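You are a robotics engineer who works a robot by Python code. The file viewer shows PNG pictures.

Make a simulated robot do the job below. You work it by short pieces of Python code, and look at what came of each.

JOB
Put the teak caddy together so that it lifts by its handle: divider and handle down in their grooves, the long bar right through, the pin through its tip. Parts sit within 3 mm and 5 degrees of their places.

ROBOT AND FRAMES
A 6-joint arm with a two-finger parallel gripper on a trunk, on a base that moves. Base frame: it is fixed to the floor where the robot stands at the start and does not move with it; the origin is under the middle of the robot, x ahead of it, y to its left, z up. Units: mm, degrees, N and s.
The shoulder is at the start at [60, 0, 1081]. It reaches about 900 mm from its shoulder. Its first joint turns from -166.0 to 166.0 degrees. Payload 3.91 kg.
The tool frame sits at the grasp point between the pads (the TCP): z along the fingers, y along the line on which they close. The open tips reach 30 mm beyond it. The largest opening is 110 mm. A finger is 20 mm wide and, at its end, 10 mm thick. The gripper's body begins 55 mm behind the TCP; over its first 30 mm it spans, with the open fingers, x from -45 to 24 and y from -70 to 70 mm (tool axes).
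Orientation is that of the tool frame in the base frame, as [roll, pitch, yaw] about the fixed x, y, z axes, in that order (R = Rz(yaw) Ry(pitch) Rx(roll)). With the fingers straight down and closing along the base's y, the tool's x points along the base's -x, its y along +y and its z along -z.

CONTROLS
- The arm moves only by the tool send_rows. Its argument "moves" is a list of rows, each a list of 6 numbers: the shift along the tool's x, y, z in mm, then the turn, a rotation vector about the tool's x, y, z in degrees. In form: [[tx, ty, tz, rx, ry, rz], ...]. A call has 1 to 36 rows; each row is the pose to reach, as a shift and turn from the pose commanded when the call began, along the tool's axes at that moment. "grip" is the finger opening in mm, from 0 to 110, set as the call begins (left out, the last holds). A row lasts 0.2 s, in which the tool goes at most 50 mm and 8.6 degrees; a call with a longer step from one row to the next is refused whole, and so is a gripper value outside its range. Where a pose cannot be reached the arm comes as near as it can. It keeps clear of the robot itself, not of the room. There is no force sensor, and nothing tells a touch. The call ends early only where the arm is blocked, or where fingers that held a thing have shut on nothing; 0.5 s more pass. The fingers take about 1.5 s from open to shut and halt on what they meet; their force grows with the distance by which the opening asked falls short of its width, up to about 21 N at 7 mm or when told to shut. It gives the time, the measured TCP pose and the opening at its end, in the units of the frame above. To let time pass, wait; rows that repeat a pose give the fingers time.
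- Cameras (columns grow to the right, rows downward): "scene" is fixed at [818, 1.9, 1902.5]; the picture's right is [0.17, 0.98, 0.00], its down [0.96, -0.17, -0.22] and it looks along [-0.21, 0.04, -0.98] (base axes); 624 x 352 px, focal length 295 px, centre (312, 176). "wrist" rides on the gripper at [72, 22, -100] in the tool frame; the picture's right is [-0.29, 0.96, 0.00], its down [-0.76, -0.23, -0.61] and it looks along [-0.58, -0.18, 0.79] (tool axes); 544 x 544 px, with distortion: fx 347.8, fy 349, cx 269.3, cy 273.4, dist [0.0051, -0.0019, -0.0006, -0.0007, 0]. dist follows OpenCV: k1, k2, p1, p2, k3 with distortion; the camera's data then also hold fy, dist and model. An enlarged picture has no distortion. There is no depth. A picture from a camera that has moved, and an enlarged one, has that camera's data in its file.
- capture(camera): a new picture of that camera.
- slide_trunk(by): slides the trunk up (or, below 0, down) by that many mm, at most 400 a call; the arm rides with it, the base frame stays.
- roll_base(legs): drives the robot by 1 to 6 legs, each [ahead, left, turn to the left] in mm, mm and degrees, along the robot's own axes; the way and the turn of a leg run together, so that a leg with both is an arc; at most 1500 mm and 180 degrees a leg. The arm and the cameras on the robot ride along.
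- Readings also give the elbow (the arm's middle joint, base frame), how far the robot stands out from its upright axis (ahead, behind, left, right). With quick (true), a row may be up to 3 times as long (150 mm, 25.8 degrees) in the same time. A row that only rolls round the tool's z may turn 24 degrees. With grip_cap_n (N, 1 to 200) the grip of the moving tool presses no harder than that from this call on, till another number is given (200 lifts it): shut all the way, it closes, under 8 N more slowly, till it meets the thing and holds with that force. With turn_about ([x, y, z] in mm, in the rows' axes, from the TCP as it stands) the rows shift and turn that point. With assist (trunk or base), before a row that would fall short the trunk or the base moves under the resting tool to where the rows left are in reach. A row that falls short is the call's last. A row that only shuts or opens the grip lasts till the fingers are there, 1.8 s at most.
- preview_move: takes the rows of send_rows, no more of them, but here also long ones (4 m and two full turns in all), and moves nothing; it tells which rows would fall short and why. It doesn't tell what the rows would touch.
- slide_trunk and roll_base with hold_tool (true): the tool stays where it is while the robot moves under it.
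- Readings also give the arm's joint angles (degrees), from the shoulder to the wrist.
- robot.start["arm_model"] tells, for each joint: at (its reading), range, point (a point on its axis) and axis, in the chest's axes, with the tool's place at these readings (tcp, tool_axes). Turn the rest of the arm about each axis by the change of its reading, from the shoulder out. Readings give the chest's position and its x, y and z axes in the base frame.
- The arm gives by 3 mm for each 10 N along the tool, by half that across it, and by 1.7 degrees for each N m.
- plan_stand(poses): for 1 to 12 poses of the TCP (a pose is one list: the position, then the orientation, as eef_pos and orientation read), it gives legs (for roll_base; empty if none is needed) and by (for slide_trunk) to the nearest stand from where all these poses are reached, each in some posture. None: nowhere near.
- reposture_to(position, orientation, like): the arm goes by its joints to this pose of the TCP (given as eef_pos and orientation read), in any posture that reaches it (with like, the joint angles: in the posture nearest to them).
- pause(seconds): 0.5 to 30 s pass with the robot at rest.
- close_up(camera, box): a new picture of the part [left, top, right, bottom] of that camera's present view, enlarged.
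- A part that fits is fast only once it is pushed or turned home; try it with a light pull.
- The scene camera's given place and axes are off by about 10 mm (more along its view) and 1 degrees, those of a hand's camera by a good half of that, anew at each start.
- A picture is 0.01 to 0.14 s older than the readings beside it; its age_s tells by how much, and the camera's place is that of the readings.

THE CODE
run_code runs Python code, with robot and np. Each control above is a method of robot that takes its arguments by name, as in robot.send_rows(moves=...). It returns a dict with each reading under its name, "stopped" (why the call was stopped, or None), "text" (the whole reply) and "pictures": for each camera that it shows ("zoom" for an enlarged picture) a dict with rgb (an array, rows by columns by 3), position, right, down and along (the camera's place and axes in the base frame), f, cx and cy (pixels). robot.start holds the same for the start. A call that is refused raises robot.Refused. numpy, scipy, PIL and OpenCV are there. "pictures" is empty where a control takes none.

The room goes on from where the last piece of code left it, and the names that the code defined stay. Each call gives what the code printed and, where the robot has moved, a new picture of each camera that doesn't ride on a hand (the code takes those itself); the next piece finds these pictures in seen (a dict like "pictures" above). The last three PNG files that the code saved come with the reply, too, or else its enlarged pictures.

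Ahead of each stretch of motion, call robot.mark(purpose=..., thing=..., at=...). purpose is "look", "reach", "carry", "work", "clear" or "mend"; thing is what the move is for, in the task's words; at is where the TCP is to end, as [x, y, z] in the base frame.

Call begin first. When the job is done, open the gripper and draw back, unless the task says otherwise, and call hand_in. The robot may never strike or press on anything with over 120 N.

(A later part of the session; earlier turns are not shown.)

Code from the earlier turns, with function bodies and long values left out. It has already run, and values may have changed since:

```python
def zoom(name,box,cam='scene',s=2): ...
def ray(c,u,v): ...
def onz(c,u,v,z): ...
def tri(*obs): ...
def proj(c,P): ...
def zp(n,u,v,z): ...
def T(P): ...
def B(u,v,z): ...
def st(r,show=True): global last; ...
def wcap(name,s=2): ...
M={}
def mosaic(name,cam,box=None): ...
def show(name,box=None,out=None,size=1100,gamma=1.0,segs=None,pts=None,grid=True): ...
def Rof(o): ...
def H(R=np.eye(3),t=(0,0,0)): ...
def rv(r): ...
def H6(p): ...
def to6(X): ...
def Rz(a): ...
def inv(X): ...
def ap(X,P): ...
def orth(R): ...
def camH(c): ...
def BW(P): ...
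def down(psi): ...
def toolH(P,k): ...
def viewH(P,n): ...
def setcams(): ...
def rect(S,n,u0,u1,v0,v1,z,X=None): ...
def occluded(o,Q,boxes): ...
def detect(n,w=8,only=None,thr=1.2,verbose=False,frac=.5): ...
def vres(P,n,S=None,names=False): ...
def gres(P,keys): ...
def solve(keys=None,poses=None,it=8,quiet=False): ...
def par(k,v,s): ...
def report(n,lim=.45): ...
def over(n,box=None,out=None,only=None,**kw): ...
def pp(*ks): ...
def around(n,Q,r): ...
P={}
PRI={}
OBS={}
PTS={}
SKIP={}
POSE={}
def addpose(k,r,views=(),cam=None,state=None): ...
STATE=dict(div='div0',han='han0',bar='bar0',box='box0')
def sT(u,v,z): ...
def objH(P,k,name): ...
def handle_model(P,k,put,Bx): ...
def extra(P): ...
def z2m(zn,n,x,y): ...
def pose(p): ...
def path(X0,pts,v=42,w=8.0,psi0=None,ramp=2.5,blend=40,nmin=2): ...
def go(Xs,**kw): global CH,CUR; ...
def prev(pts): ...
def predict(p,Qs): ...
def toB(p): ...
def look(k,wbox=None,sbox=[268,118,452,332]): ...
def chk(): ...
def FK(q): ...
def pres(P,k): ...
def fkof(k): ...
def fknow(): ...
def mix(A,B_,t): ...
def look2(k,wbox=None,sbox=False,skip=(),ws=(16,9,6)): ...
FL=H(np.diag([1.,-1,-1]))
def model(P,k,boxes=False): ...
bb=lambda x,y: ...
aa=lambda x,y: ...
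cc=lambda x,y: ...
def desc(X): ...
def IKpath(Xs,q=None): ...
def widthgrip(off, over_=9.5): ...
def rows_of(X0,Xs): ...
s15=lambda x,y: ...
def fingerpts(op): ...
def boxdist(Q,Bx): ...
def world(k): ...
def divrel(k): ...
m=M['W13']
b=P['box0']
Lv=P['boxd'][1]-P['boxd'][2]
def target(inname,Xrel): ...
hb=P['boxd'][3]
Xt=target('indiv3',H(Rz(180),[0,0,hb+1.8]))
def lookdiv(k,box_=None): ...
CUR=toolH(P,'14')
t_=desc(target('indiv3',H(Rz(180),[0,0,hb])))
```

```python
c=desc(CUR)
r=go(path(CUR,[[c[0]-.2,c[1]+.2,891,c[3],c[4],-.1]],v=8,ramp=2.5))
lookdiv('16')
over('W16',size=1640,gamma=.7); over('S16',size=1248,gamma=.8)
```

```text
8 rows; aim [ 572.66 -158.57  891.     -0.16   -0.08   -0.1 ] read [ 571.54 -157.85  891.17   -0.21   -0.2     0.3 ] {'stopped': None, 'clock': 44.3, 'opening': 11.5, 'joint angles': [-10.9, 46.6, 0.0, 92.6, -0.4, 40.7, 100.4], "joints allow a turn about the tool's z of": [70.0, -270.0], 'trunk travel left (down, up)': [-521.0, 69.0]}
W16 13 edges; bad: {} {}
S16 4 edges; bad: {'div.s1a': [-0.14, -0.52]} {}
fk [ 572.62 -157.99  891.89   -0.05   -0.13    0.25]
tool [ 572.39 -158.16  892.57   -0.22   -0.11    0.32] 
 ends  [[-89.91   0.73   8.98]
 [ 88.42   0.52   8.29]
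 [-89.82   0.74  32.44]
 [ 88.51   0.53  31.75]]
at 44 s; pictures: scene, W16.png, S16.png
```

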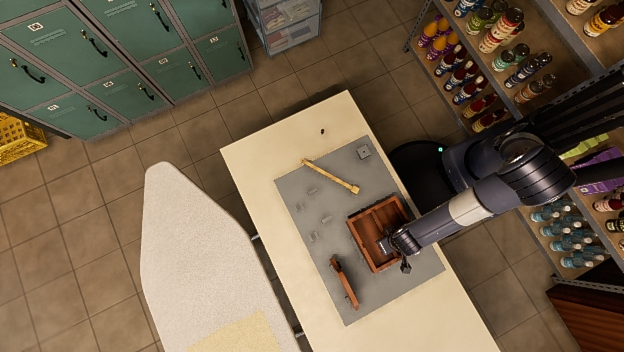

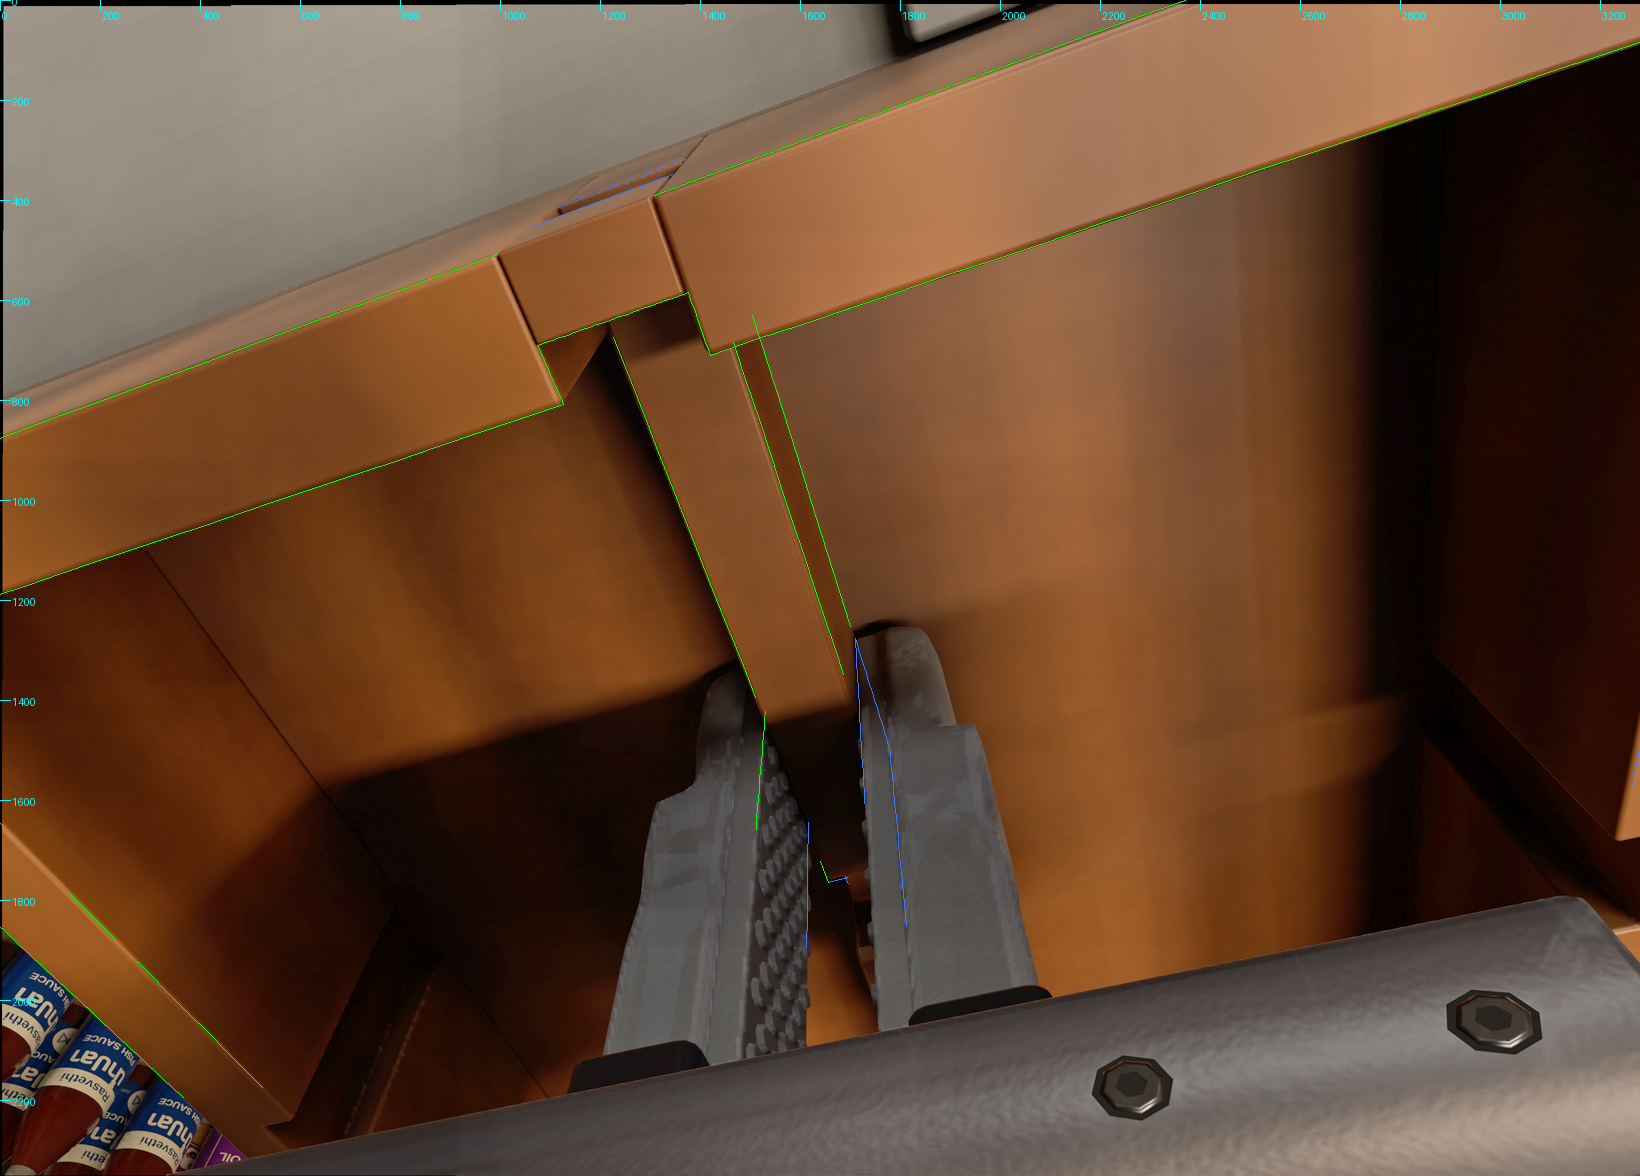

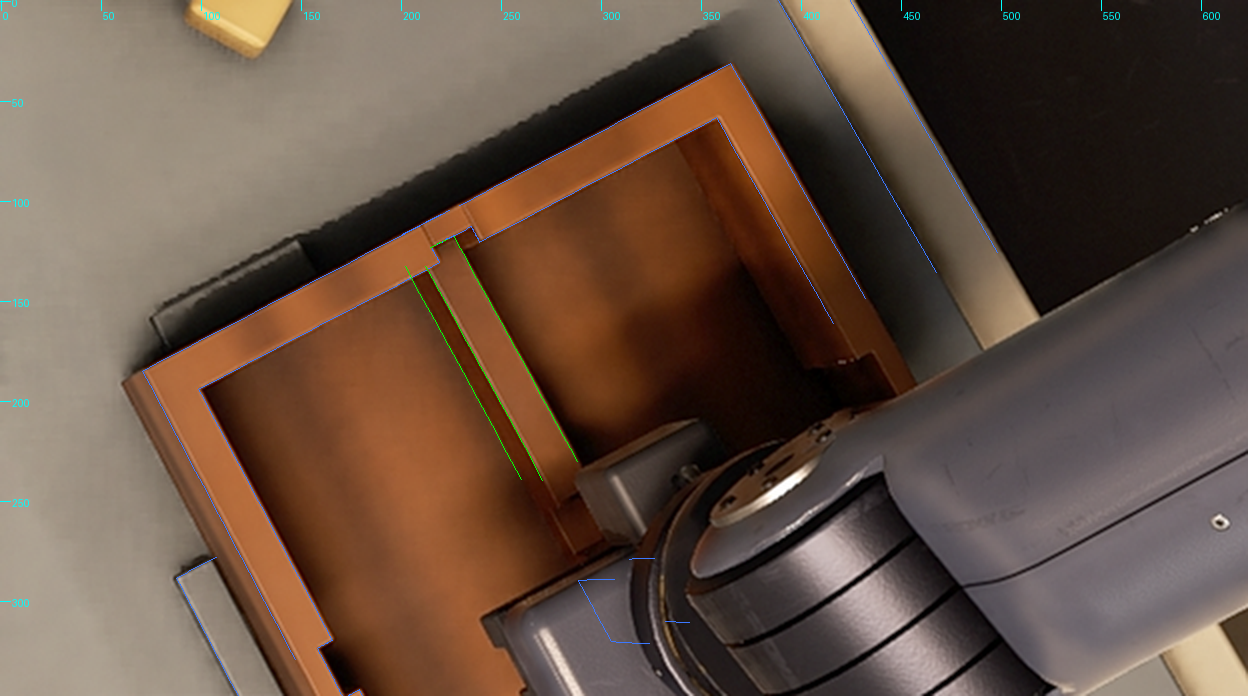

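```python
m=M['S2']
for z in(858.5,870): print('stands',z,[onz(m,*c,z)[:2].round(1).tolist() for c in[(367,1174),(389,1216),(463,1368),(485,1410)]])
for z in(980,1000,1020): print('top',z,[onz(m,*c,z)[:2].round(1).tolist() for c in[(424,1221),(445,1210),(541,1404),(519,1414)]])
c=desc(CUR); robot.mark(purpose='clear',thing='divider',at=toB([c[0],c[1],960]))
r=go([CUR],grip=36)
b=P['box0']; par('div3',[b[0],b[1],859,0,0,180],[1,1,1,.5,.3,.5]); STATE['div']='div3'
robot.mark(purpose='reach',thing='handle',at=toB([627,-358,1000]))
r=go(path(CUR,[[c[0],c[1],985,0],[606,-250,1075,0]],v=40,blend=50,ramp=3))
look('17',sbox=False); POSE['17']['H0']=fknow(); setcams(); over('W17',size=1640,gamma=.6)
```

```text
stands 858.5 [[558.0, -375.7], [584.1, -375.2], [675.0, -376.4], [700.0, -375.9]]
stands 870 [[556.8, -376.0], [582.6, -375.5], [672.6, -376.7], [697.3, -376.2]]
top 980 [[578.8, -363.9], [579.0, -351.9], [681.4, -353.1], [680.5, -365.0]]
top 1000 [[576.1, -364.7], [576.2, -353.0], [676.5, -354.2], [675.5, -365.8]]
top 1020 [[573.3, -365.6], [573.5, -354.1], [671.5, -355.2], [670.6, -366.7]]
1 rows; aim [ 572.66 -158.57  891.     -0.16   -0.08   -0.1 ] read [ 570.33 -157.04  889.87   -0.21   -0.1     0.3 ] {'stopped': None, 'clock': 45.1, 'opening': 36.2, 'joint angles': [-10.8, 46.8, 0.0, 92.6, -0.5, 40.6, 100.4], "joints allow a turn about the tool's z of": [70.0, -270.0], 'trunk travel left (down, up)': [-521.0, 69.0]}
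9 rows; aim [ 606. -250. 1075.   -0.    0.    0.] read [ 607.45 -250.81 1076.47   -0.21   -0.1     0.3 ] {'stopped': None, 'clock': 47.3, 'opening': 36.2, 'joint angles': [-12.8, 41.6, 0.0, 62.2, -0.3, 76.2, 102.1], "joints allow a turn about the tool's z of": [70.0, -270.0], 'trunk travel left (down, up)': [-521.0, 69.0]}
at 47 s; pictures: scene, W17.png
```

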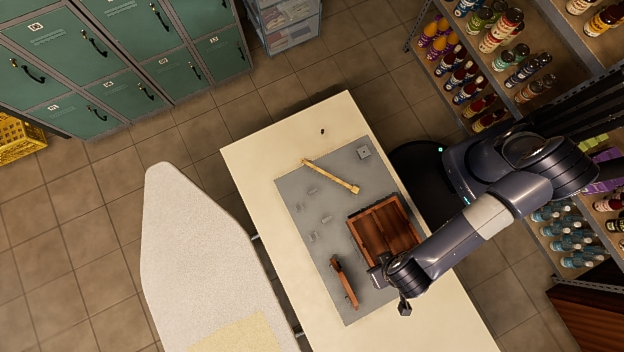

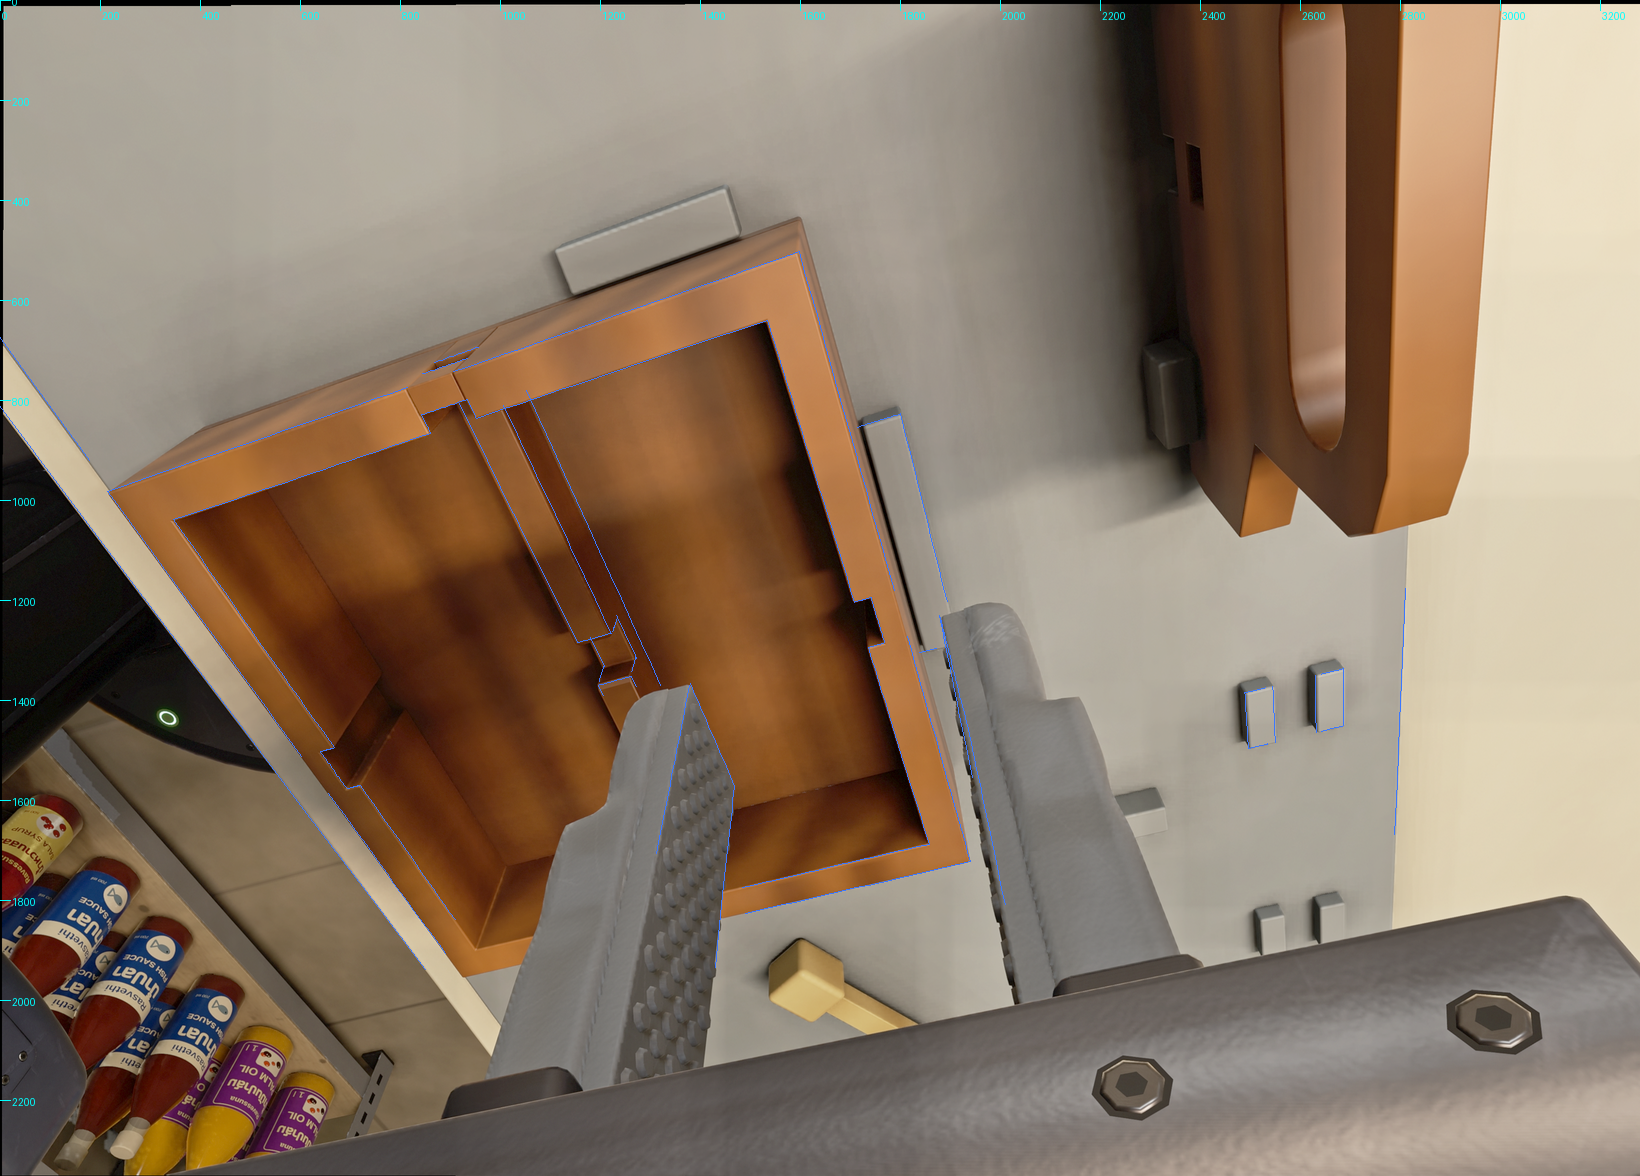

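```python
SKIP['W17']=('f.t1','f.n1','div.n','div.f','div.m','div.w','hole')
for w in(10,6): detect('W17',w); solve(['tool17','div3','op17'],['17'],quiet=True)
report('W17',.3); pp('div3','box0'); print(desc(toolH(P,'17')))
show('W17',[2230,600,2730,1100],'a',size=1250,gamma=.45); show('W17',[2250,180,2550,480],'b',size=1200,gamma=.35); show('S2',[340,1110,590,1460],'c',size=1400,gamma=.7)
```

```text
W17 43 edges; bad: {'mat.v1': [-0.33, -0.3], 'st1.u1': [-0.27, -0.34]} {}
div3 [ 548.09 -158.45  859.      0.06   -0.06  179.94] +- [1.   0.33 0.87 0.48 0.27 0.15]
box0 [ 548.09 -159.05  850.6     0.     -0.      0.04] +- [0.29 0.15 0.01 0.01 0.01 0.02]
[ 607.1  -251.   1076.3    -0.17    0.05    0.36]
at 47 s; pictures: a.png, b.png, c.png
```

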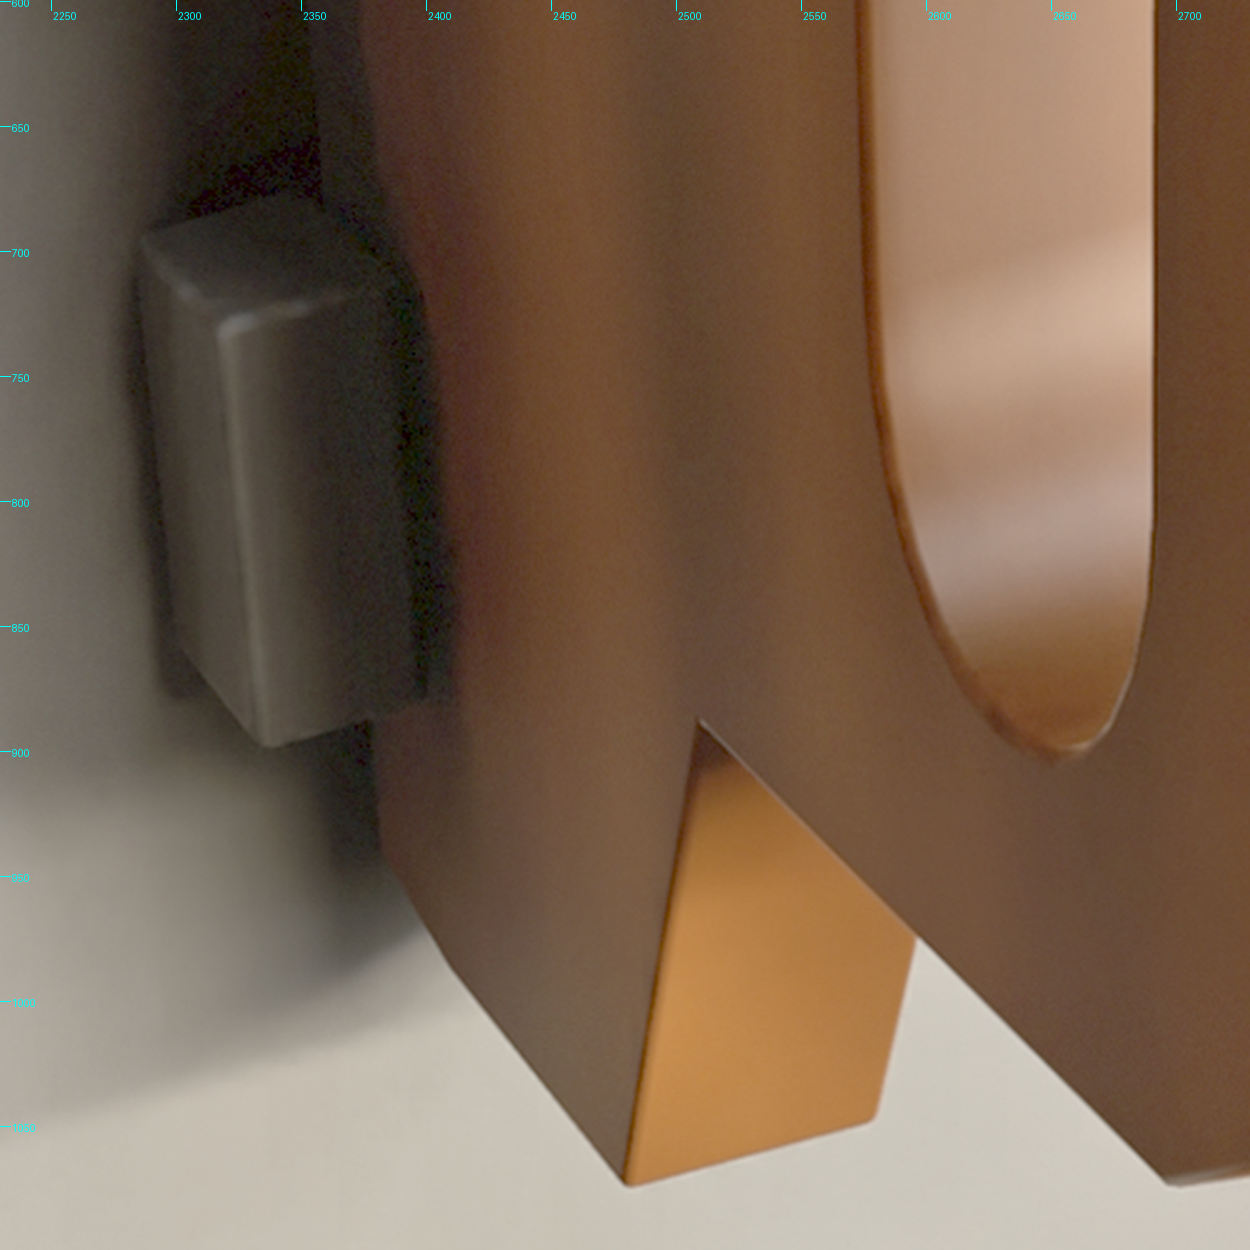

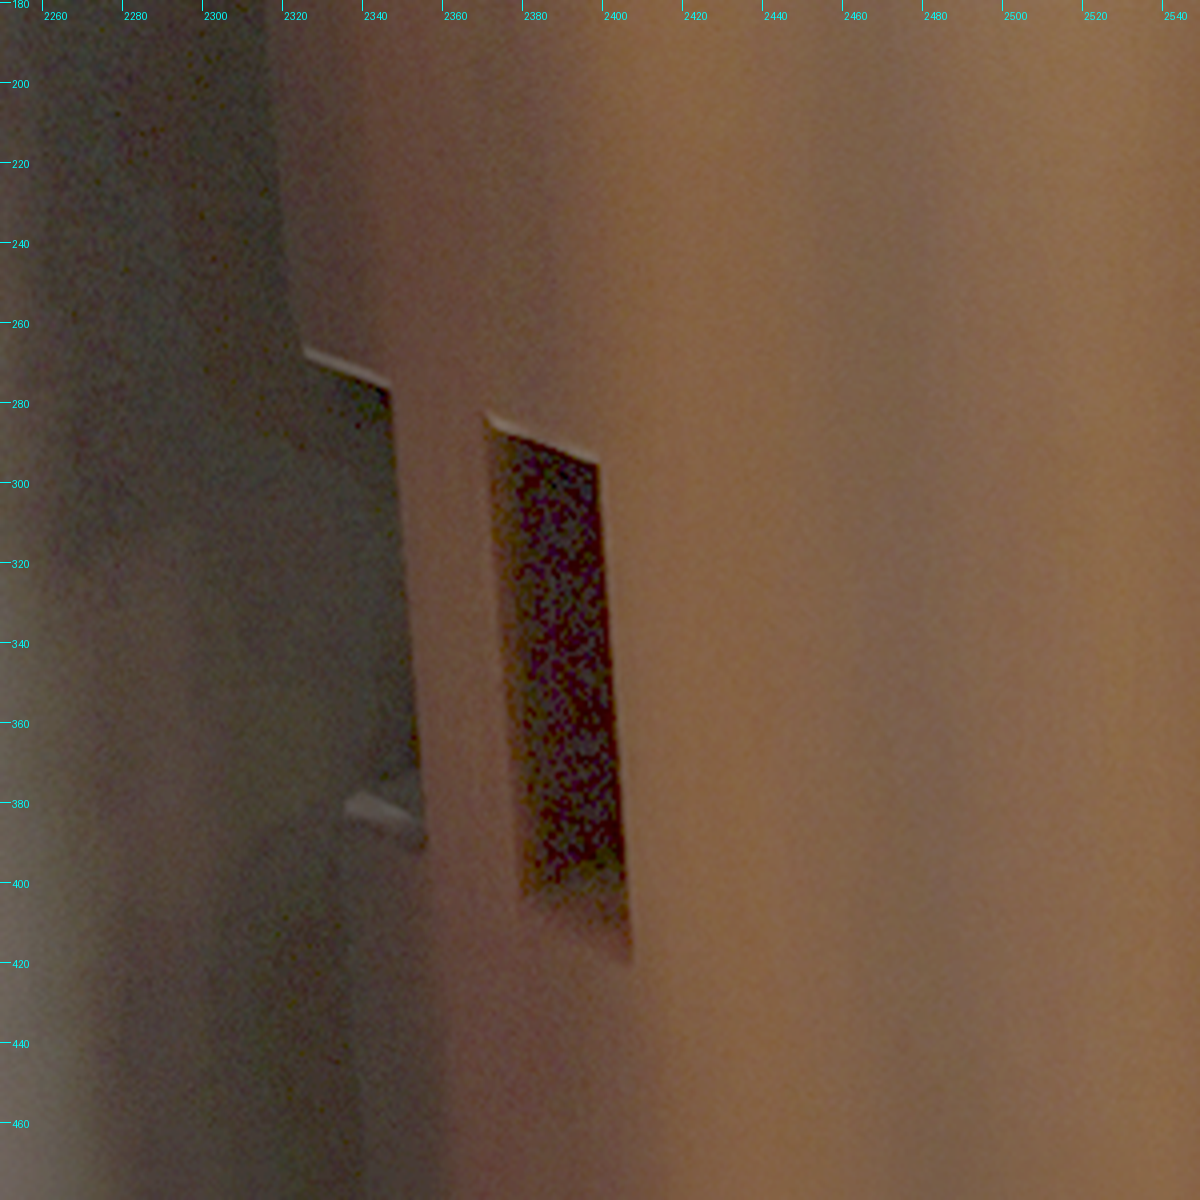

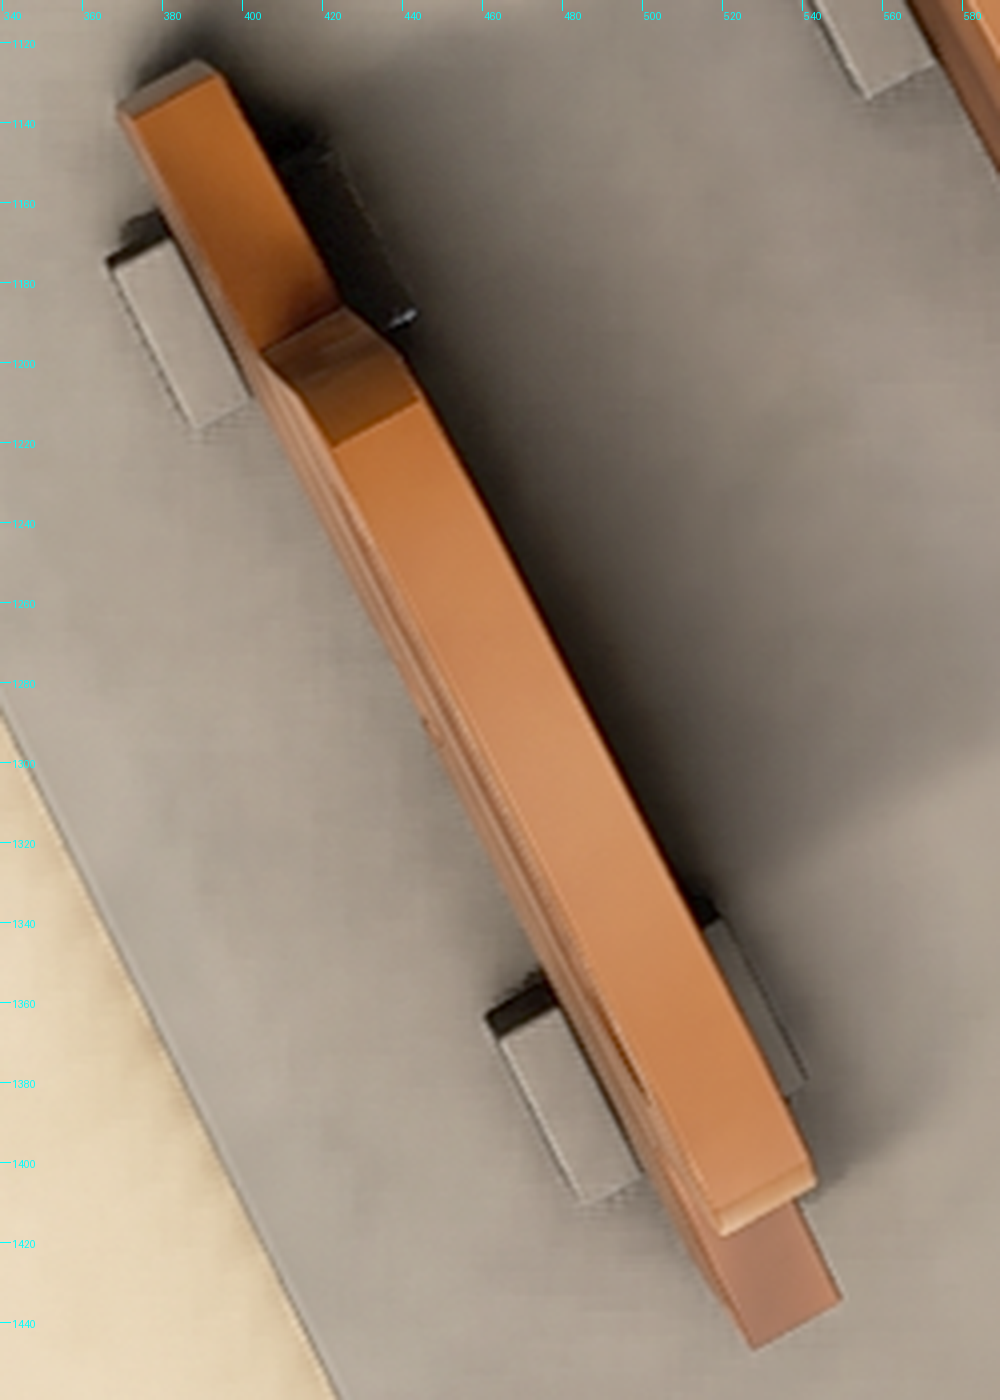

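```python
par('hand',[89.2,6.8,48,150,50,58],[.3,1,20,30,10,10]); par('hanx',[12,2,66,140,7,23,36,6.8,12],[5,1,20,30,2,5,5,2,5])
par('han0',[626.5,-359.5,850.8,0,0,0],[10,10,.3,.3,.05,2])
def handle_model(P,k,put,Bx):
    X=objH(P,k,'han'); L,t,hs,ht,lt,ln=P['hand']; tl,tw,h2,h3,hw,z0,z1,nw,nz=P['hanx']; E={}
    for s,sn in((-1,'0'),(1,'1')):
        pr=[(s*nw,0),(s*(L-tw),0),(s*L,tl),(s*L,hs),(s*ln,h2),(s*ln,h3),(s*lt,ht),(0,ht)]
        for q,qn in((-1,'a'),(1,'b')):
            for nm,a,b in zip('bwvsnct',pr[:-1],pr[1:]): E['han.'+nm+sn+qn]=[[a[0],q*t,a[1]],[b[0],q*t,b[1]]]
            E['xhan.h'+sn+qn]=[[s*hw,q*t,z0],[s*hw,q*t,z1]]; E['xhan.n'+sn+qn]=[[s*nw,q*t,0],[s*nw,q*t,nz]]
        for i in(2,3,4,5,6): E['han.x%d%s'%(i,sn)]=[[pr[i][0],-t,pr[i][1]],[pr[i][0],t,pr[i][1]]]
    put(X,E); Bx+=[(X,[-L,-t,tl],[L,t,hs]),(X,[-L+tw,-t,0],[L-tw,t,hs]),(X,[-ln,-t,0],[ln,t,h3]),(X,[-lt,-t,0],[lt,t,ht]),(X,[-(L+ln)/2,-t,0],[(L+ln)/2,t,(hs+h2)/2])]
SKIP['scene']+=('x',); SKIP['wrist']+=('x',)
for n in OBS:
    for k in [k for k in OBS[n] if k.startswith('x')]: OBS[n].pop(k)
aa=lambda x,y:(2230+x/2.5-.5,600+y/2.5-.5); bb=lambda x,y:(2250+x/4-.5,180+y/4-.5); cc=lambda x,y:(340+x/4-.5,1110+y/4-.5)
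PTS['W17']=[('han.s0b',0,aa(626,1189),.3),('han.s0a',0,aa(876,1121),.3),('han.s0b',1,aa(699,717),.3),('han.n0b',1,aa(1170,1187),.3),('han.w0b',1,aa(448,965),.5),('han.w0b',0,aa(381,848),.5),('han.n0a',1,(2897,1029),.3),('han.c0b',1,(2776,950),.3),('han.c0a',1,(2937,905),.3),
 ('xhan.h1b',0,bb(485,415),.3),('xhan.h1b',1,bb(599,461),.3),('xhan.h0b',1,bb(634,966),.3),('xhan.h0b',0,bb(520,910),.4),('xhan.n1b',1,bb(390,386),.3),('xhan.n0b',1,bb(428,855),.4),('xhan.n1b',0,bb(302,350),.6)]
PTS['S2']+=[('han.s0a',0,cc(133,121),.4),('han.s0b',0,cc(219,73),.4),('han.s0a',1,cc(261,350),.4),('han.s0b',1,cc(347,304),.4),('han.c0a',1,cc(331,449),.4),('han.c0b',1,cc(424,398),.4),('han.n1a',1,cc(723,1236),.4),('han.n1b',1,cc(819,1183),.4),('han.s1a',0,cc(755,1350),.4),('han.s1b',0,cc(844,1299),.4)]
solve(['han0','hand','hanx'],['2','17'])
detect('W17',5,only=('han.s','han.n','han.c','han.t','han.v','han.x3','han.x5')); detect('S2',2,only=('han.s','han.t','han.x3','han.x60','han.x51')); solve()
report('W17',.35); report('S2'); pp('han0','hand','hanx','boxd','box0','div3','hole','ext')
over('W17',[2200,0,3100,1150],'a',size=1150,gamma=.5)
```

```text
solve n 409 median|r| 0.38 rms 3.58
solve n 1680 median|r| 0.36 rms 1.83
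W17 48 edges; bad: {} {('han.n0a', 1): [-6.02, 0.73], ('han.c0b', 1): [-13.05, -0.2], ('han.c0a', 1): [-15.3, 0.44], ('xhan.n1b', 0): [-0.7, -0.18]}
S2 71 edges; bad: {'mat.v1': [0.65, 0.2], 'div.e0': [-0.51, 0.03], 'han.s1a': [-0.54, 0.01]} {('f.t1', 1): [0.03, 0.64], ('han.s0a', 1): [-0.39, 1.11], ('han.s0b', 1): [-0.05, 0.83], ('han.c0a', 1): [-0.85, 1.31], ('han.c0b', 1): [-0.87, 1.35]}
han0 [ 628.35 -358.63  850.85   -0.      0.03    0.16] +- [0.3  0.27 0.29 0.1  0.04 0.05]
hand [ 89.02   6.79  48.33 112.49  46.45  55.63] +- [0.11 0.05 0.42 1.05 0.33 0.16]
hanx [ 13.88   2.39  66.46 124.47   6.82  24.3   36.54   6.66  13.47] +- [1.12 0.48 0.6  0.67 0.14 0.9  0.8  0.2  0.93]
boxd [96.8  96.72 11.77 56.02  6.57  7.46  6.88  6.84] +- [0.07 0.07 0.03 0.17 0.03 0.03 0.05 0.04]
box0 [ 548.24 -159.04  850.6     0.     -0.      0.05] +- [0.24 0.13 0.01 0.01 0.01 0.02]
div3 [ 548.09 -158.55  858.91    0.06   -0.06  179.96] +- [1.   0.35 0.88 0.48 0.27 0.15]
hole [31.82 43.29] +- [0.22 0.22]
ext [-2.08 -2.03 -8.52 -0.23 -0.28 -0.03] +- [0.1  0.12 0.21 0.03 0.03 0.04]
at 47 s; pictures: a.png
```

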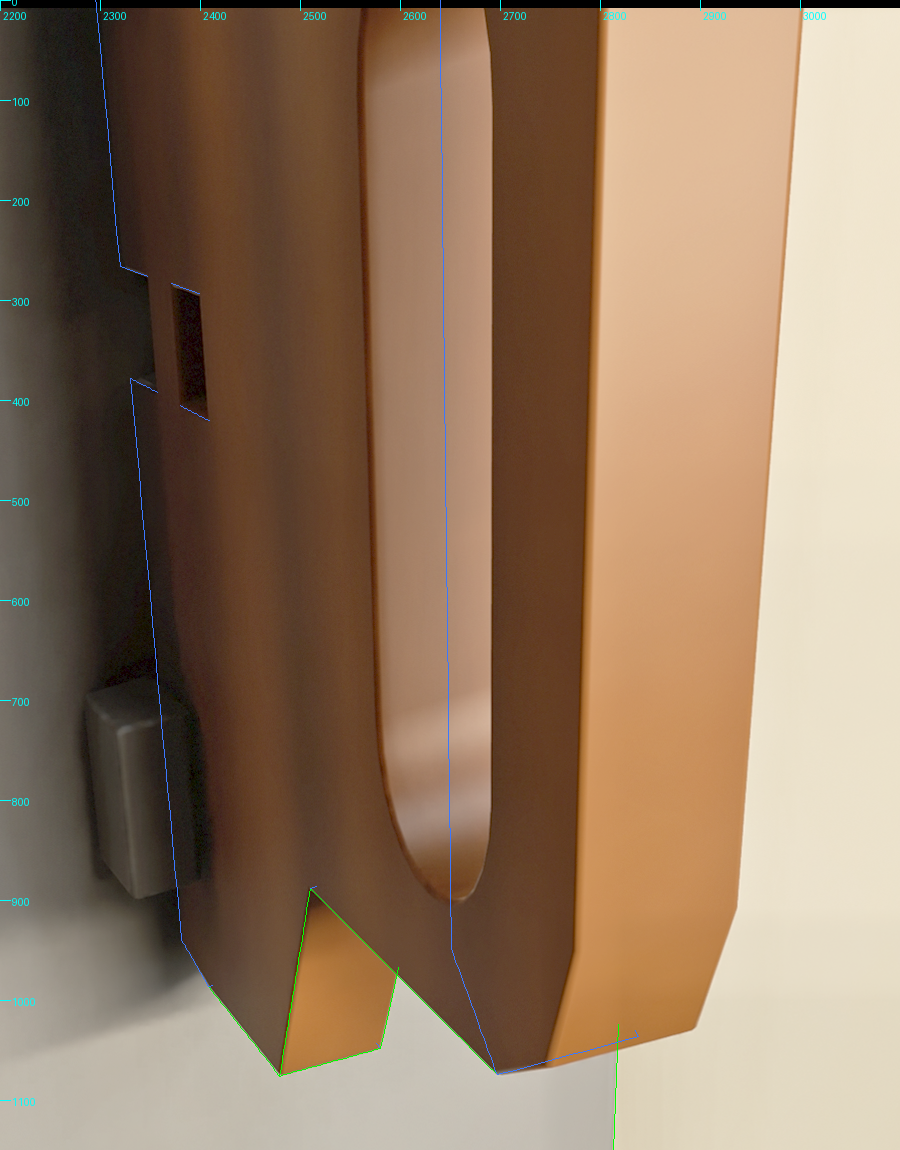

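```python
par('hany',[52,136],10); P['hand'][3:5]=[140,44]
def handle_model(P,k,put,Bx):
    X=objH(P,k,'han'); L,t,hs,ht,lt,ln=P['hand']; tl,tw,h2,h3,hw,z0,z1,nw,nz=P['hanx']; lm,h4=P['hany']; E={}
    for s,sn in((-1,'0'),(1,'1')):
        pr=[(s*nw,0),(s*(L-tw),0),(s*L,tl),(s*L,hs),(s*ln,h2),(s*ln,h3),(s*lm,h4),(s*lt,ht),(0,ht)]
        for q,qn in((-1,'a'),(1,'b')):
            for nm,a,b in zip('bwvsndct',pr[:-1],pr[1:]): E['han.'+nm+sn+qn]=[[a[0],q*t,a[1]],[b[0],q*t,b[1]]]
            E['xhan.h'+sn+qn]=[[s*hw,q*t,z0],[s*hw,q*t,z1]]; E['xhan.n'+sn+qn]=[[s*nw,q*t,0],[s*nw,q*t,nz]]
        for i in(2,3,4,6): E['han.x%d%s'%(i,sn)]=[[pr[i][0],-t,pr[i][1]],[pr[i][0],t,pr[i][1]]]
    put(X,E); Bx+=[(X,[-L,-t,tl],[L,t,hs]),(X,[-L+tw,-t,0],[L-tw,t,hs]),(X,[-ln,-t,0],[ln,t,h3]),(X,[-lm,-t,0],[lm,t,h4]),(X,[-lt,-t,0],[lt,t,ht]),(X,[-(L+ln)/2,-t,0],[(L+ln)/2,t,(hs+h2)/2])]
ren={'han.n0a':'han.d0a','han.n1a':'han.d1a','han.n1b':'han.d1b'}
for n in('W17','S2'):
    PTS[n]=[(ren.get(x[0],x[0]),*x[1:]) for x in PTS[n] if not (n=='S2' and x[0].startswith('han.s0') and x[1]==1)]
    for k in [k for k in OBS[n] if k.startswith('han')]: OBS[n].pop(k)
solve(['han0','hand','hanx','hany'],['2','17'])
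detect('W17',5,only=('han.s','han.n','han.d','han.c','han.t','han.v','han.x3','han.x6')); detect('S2',2,only=('han.s0','han.t','han.x3')); solve()
report('W17',.35); report('S2'); pp('han0','hand','hanx','hany','boxd','box0','div3','hole','ext')
m=M['W17']; hn=P['han0']
for uv in[(2690,500),(2567,500),(2655,900)]:
    o,dd=ray(m,*uv); print('slot',o+dd*(hn[1]+6.8-o[1])/dd[1]-hn[:3])
over('W17',[2200,0,3100,1150],'a',size=1150,gamma=.5)
```

```text
solve n 407 median|r| 0.34 rms 3.17
solve n 1672 median|r| 0.36 rms 1.73
W17 48 edges; bad: {} {('han.d0a', 1): [-0.11, 2.44], ('han.c0b', 1): [-12.57, -0.18], ('han.c0a', 1): [-14.79, 0.45], ('xhan.n1b', 0): [-0.67, -0.18]}
S2 68 edges; bad: {'mat.v1': [0.69, 0.22], 'div.e0': [-0.51, 0.03]} {('f.t1', 1): [0.01, 0.69], ('han.c0a', 1): [-0.62, 1.79], ('han.c0b', 1): [-0.65, 1.84], ('han.d1b', 1): [0.34, -0.47]}
han0 [ 628.36 -358.62  850.85    0.03    0.02    0.13] +- [0.3  0.29 0.29 0.11 0.05 0.07]
hand [ 89.01   6.77  48.34 113.47  46.06  55.51] +- [0.12 0.05 0.42 1.11 0.36 0.26]
hanx [ 13.91   2.39  66.61 124.6    6.82  24.17  36.39   6.66  13.36] +- [1.12 0.49 0.67 0.77 0.14 0.93 0.82 0.2  0.97]
hany [ 52.47 136.49] +- [0.34 0.78]
boxd [96.8  96.72 11.77 56.02  6.57  7.46  6.88  6.84] +- [0.07 0.07 0.03 0.17 0.03 0.03 0.05 0.04]
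box0 [ 548.24 -159.03  850.6     0.      0.      0.05] +- [0.24 0.13 0.01 0.01 0.01 0.02]
div3 [ 548.09 -158.54  858.9     0.06   -0.06  179.96] +- [1.   0.35 0.88 0.48 0.27 0.15]
hole [31.82 43.28] +- [0.22 0.22]
ext [-2.08 -2.04 -8.52 -0.24 -0.28 -0.03] +- [0.1  0.12 0.21 0.03 0.03 0.04]
slot [ -1.09   6.8  122.86]
slot [-6.43  6.8  91.62]
slot [-40.56   6.8  114.13]
at 47 s; pictures: a.png
```

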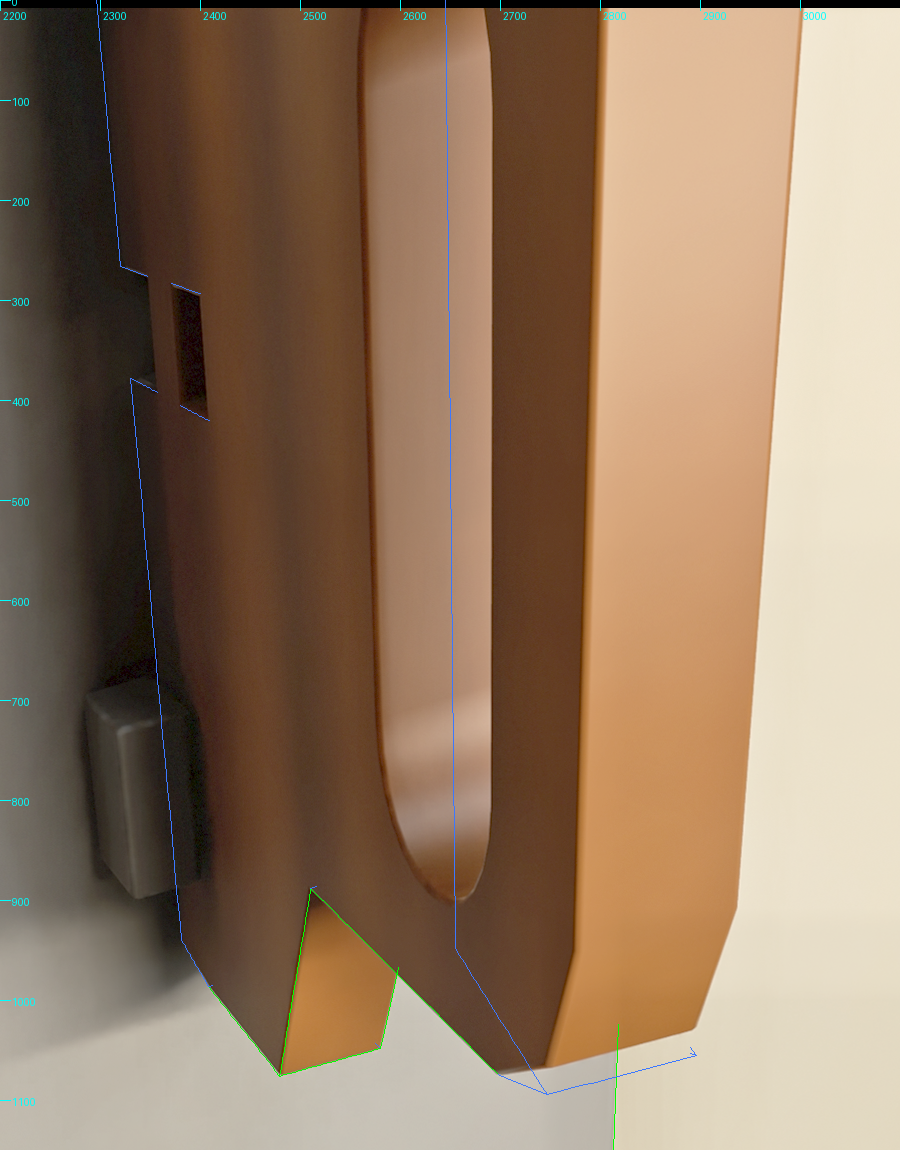

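```python
PTS['S2']=[x for x in PTS['S2'] if not x[0].startswith(('han.c','han.d'))]
for n in('W17','S2'):
    for k in [k for k in OBS[n] if k.startswith('han')]: OBS[n].pop(k)
PTS['W17'].append(('han.d0b',1,(2747,1067),.3))
solve(['han0','hand','hanx','hany'],['2','17'])
detect('W17',5,only=('han.s','han.n','han.d','han.c','han.t','han.v','han.x3','han.x6')); detect('S2',2,only=('han.s0','han.t','han.x3')); solve()
report('W17',.35); report('S2'); pp('han0','hand','hanx','hany','boxd','box0','div3','hole','ext')
over('W17',[2200,0,3100,1150],'a',size=1150,gamma=.5); over('S2',[340,1110,590,1460],'c',size=1400,gamma=.7)
```

```text
solve n 401 median|r| 0.3 rms 0.64
solve n 1682 median|r| 0.35 rms 0.68
W17 56 edges; bad: {} {('xhan.n1b', 0): [-0.56, -0.2]}
S2 68 edges; bad: {'mat.v1': [0.7, 0.23], 'div.e0': [-0.51, 0.02]} {('f.t1', 1): [-0.02, 0.72]}
han0 [ 628.36 -358.72  850.85   -0.05   -0.      0.1 ] +- [0.3  0.28 0.29 0.08 0.05 0.07]
hand [ 88.99   6.78  48.35 142.35  35.37  55.33] +- [0.12 0.04 0.42 0.49 0.3  0.23]
hanx [ 13.92   2.36  66.8  124.98   6.82  23.94  36.22   6.66  13.09] +- [1.12 0.49 0.63 0.6  0.14 0.93 0.82 0.2  0.97]
hany [ 49.7  136.38] +- [0.29 0.55]
boxd [96.81 96.72 11.77 56.02  6.57  7.46  6.88  6.84] +- [0.07 0.07 0.03 0.17 0.03 0.03 0.05 0.04]
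box0 [ 548.24 -159.02  850.6     0.      0.      0.05] +- [0.24 0.13 0.01 0.01 0.01 0.02]
div3 [ 548.09 -158.54  858.9     0.06   -0.06  179.96] +- [1.   0.35 0.88 0.48 0.27 0.15]
hole [31.81 43.28] +- [0.22 0.22]
ext [-2.08 -2.05 -8.53 -0.24 -0.28 -0.03] +- [0.1  0.12 0.21 0.03 0.03 0.04]
at 47 s; pictures: a.png, c.png
```

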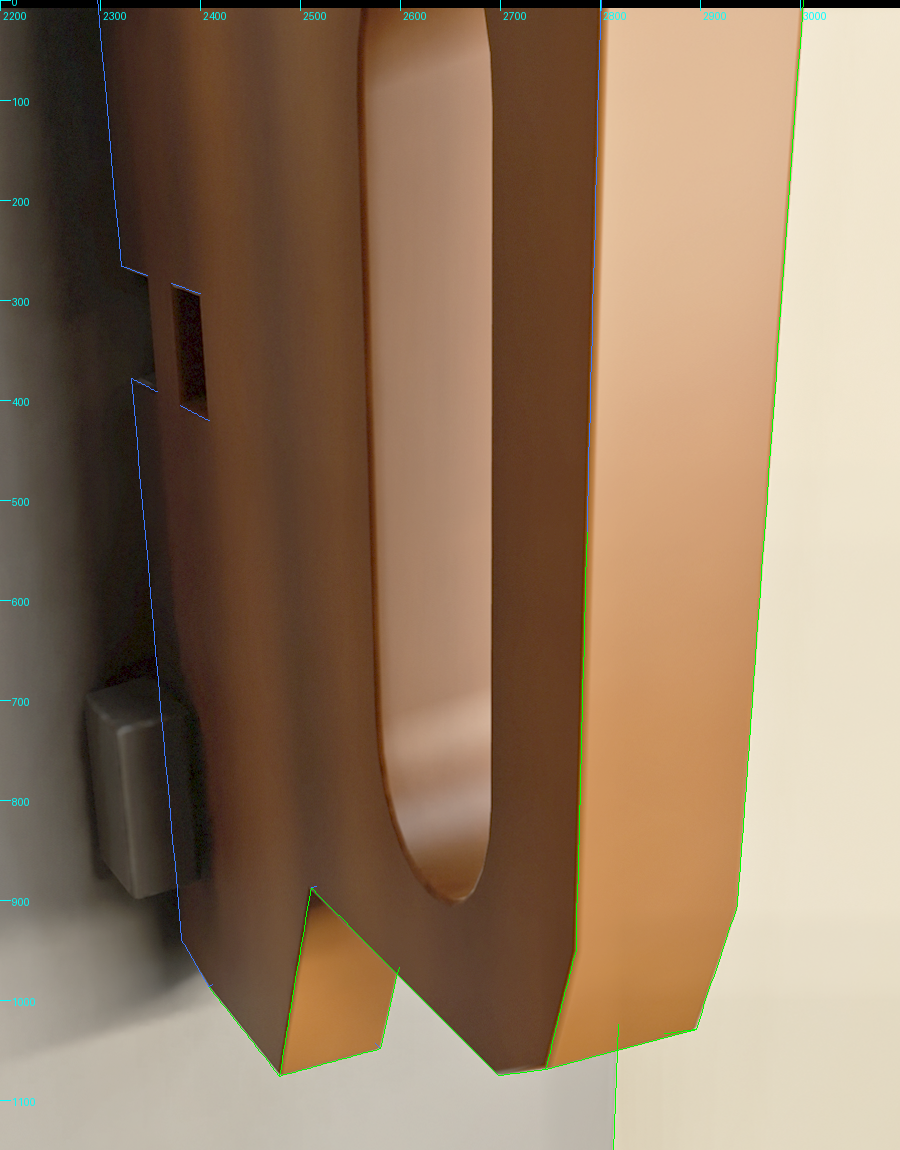

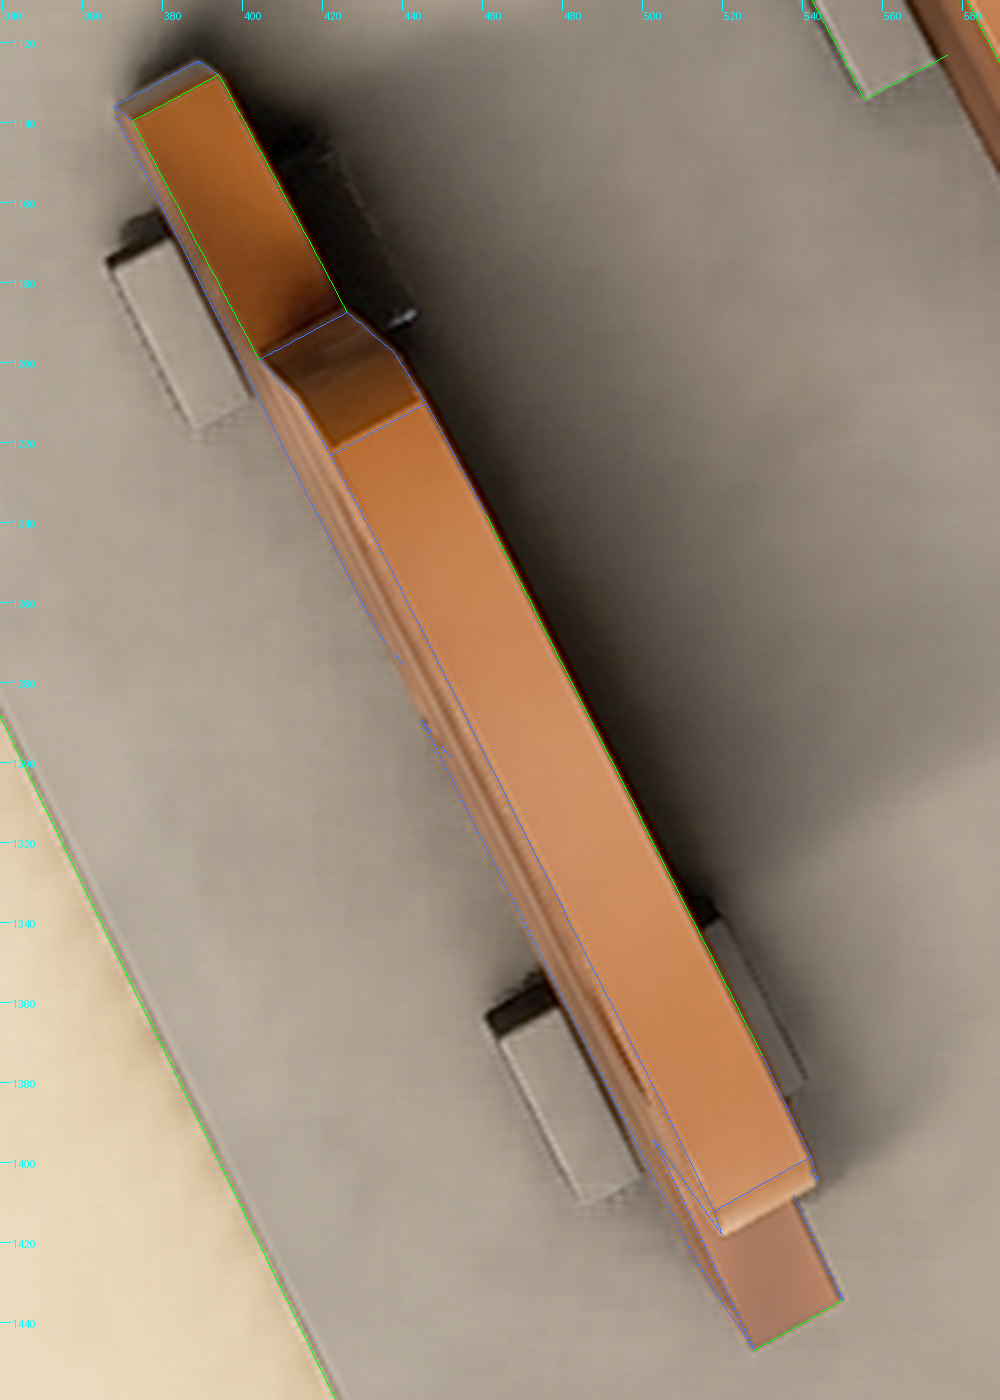

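```python
CUR=mix(CUR,toolH(P,'17'),.3); hn=P['han0']
robot.mark(purpose='reach',thing='handle',at=toB([hn[0],hn[1],963]))
Xs=path(CUR,[[hn[0],hn[1],1066,hn[5]],[hn[0],hn[1],963,hn[5]]],v=30,blend=36,ramp=3.5)
Wd=world('17'); print([boxdist(ap(X,fingerpts(36)),Wd) for X in Xs]); print(IKpath(Xs)[:,3].round())
r=go(Xs)
look2('18',skip=('hole','div.m','div.w','han.b','han.w'),ws=(36,24,12,7))
print(to6(inv(H6(P['han0']))@toolH(P,'18')@FL))
over('W18',size=1640,gamma=.6)
```

```text
[84.6, 72.7, 56.7, 45.9, 35.6, 14.3, 11.1, 11.1, 11.1, 11.1]
[61. 57. 50. 40. 31. 29. 31. 33. 34. 34.]
10 rows; aim [ 628.36 -358.72  963.      0.1    -0.      0.  ] read [ 627.97 -361.28  961.57   -0.23   -0.1     0.3 ] {'stopped': None, 'clock': 49.8, 'opening': 36.2, 'joint angles': [-12.6, 68.1, 0.0, 33.3, -0.3, 78.6, 101.9], "joints allow a turn about the tool's z of": [70.0, -270.0], 'trunk travel left (down, up)': [-521.0, 69.0]}
W18 24 edges; bad: {} {}
18 vis [ 627.98 -360.28  961.42   -0.21   -0.3     0.3 ] aim [ 628.36 -358.72  963.      0.1    -0.      0.  ] fk [ 627.99 -360.23  961.71   -0.12   -0.04    0.32]
[ -0.37  -1.66 110.57  -0.25   0.31  -0.32]
at 50 s; pictures: scene, W18.png
```

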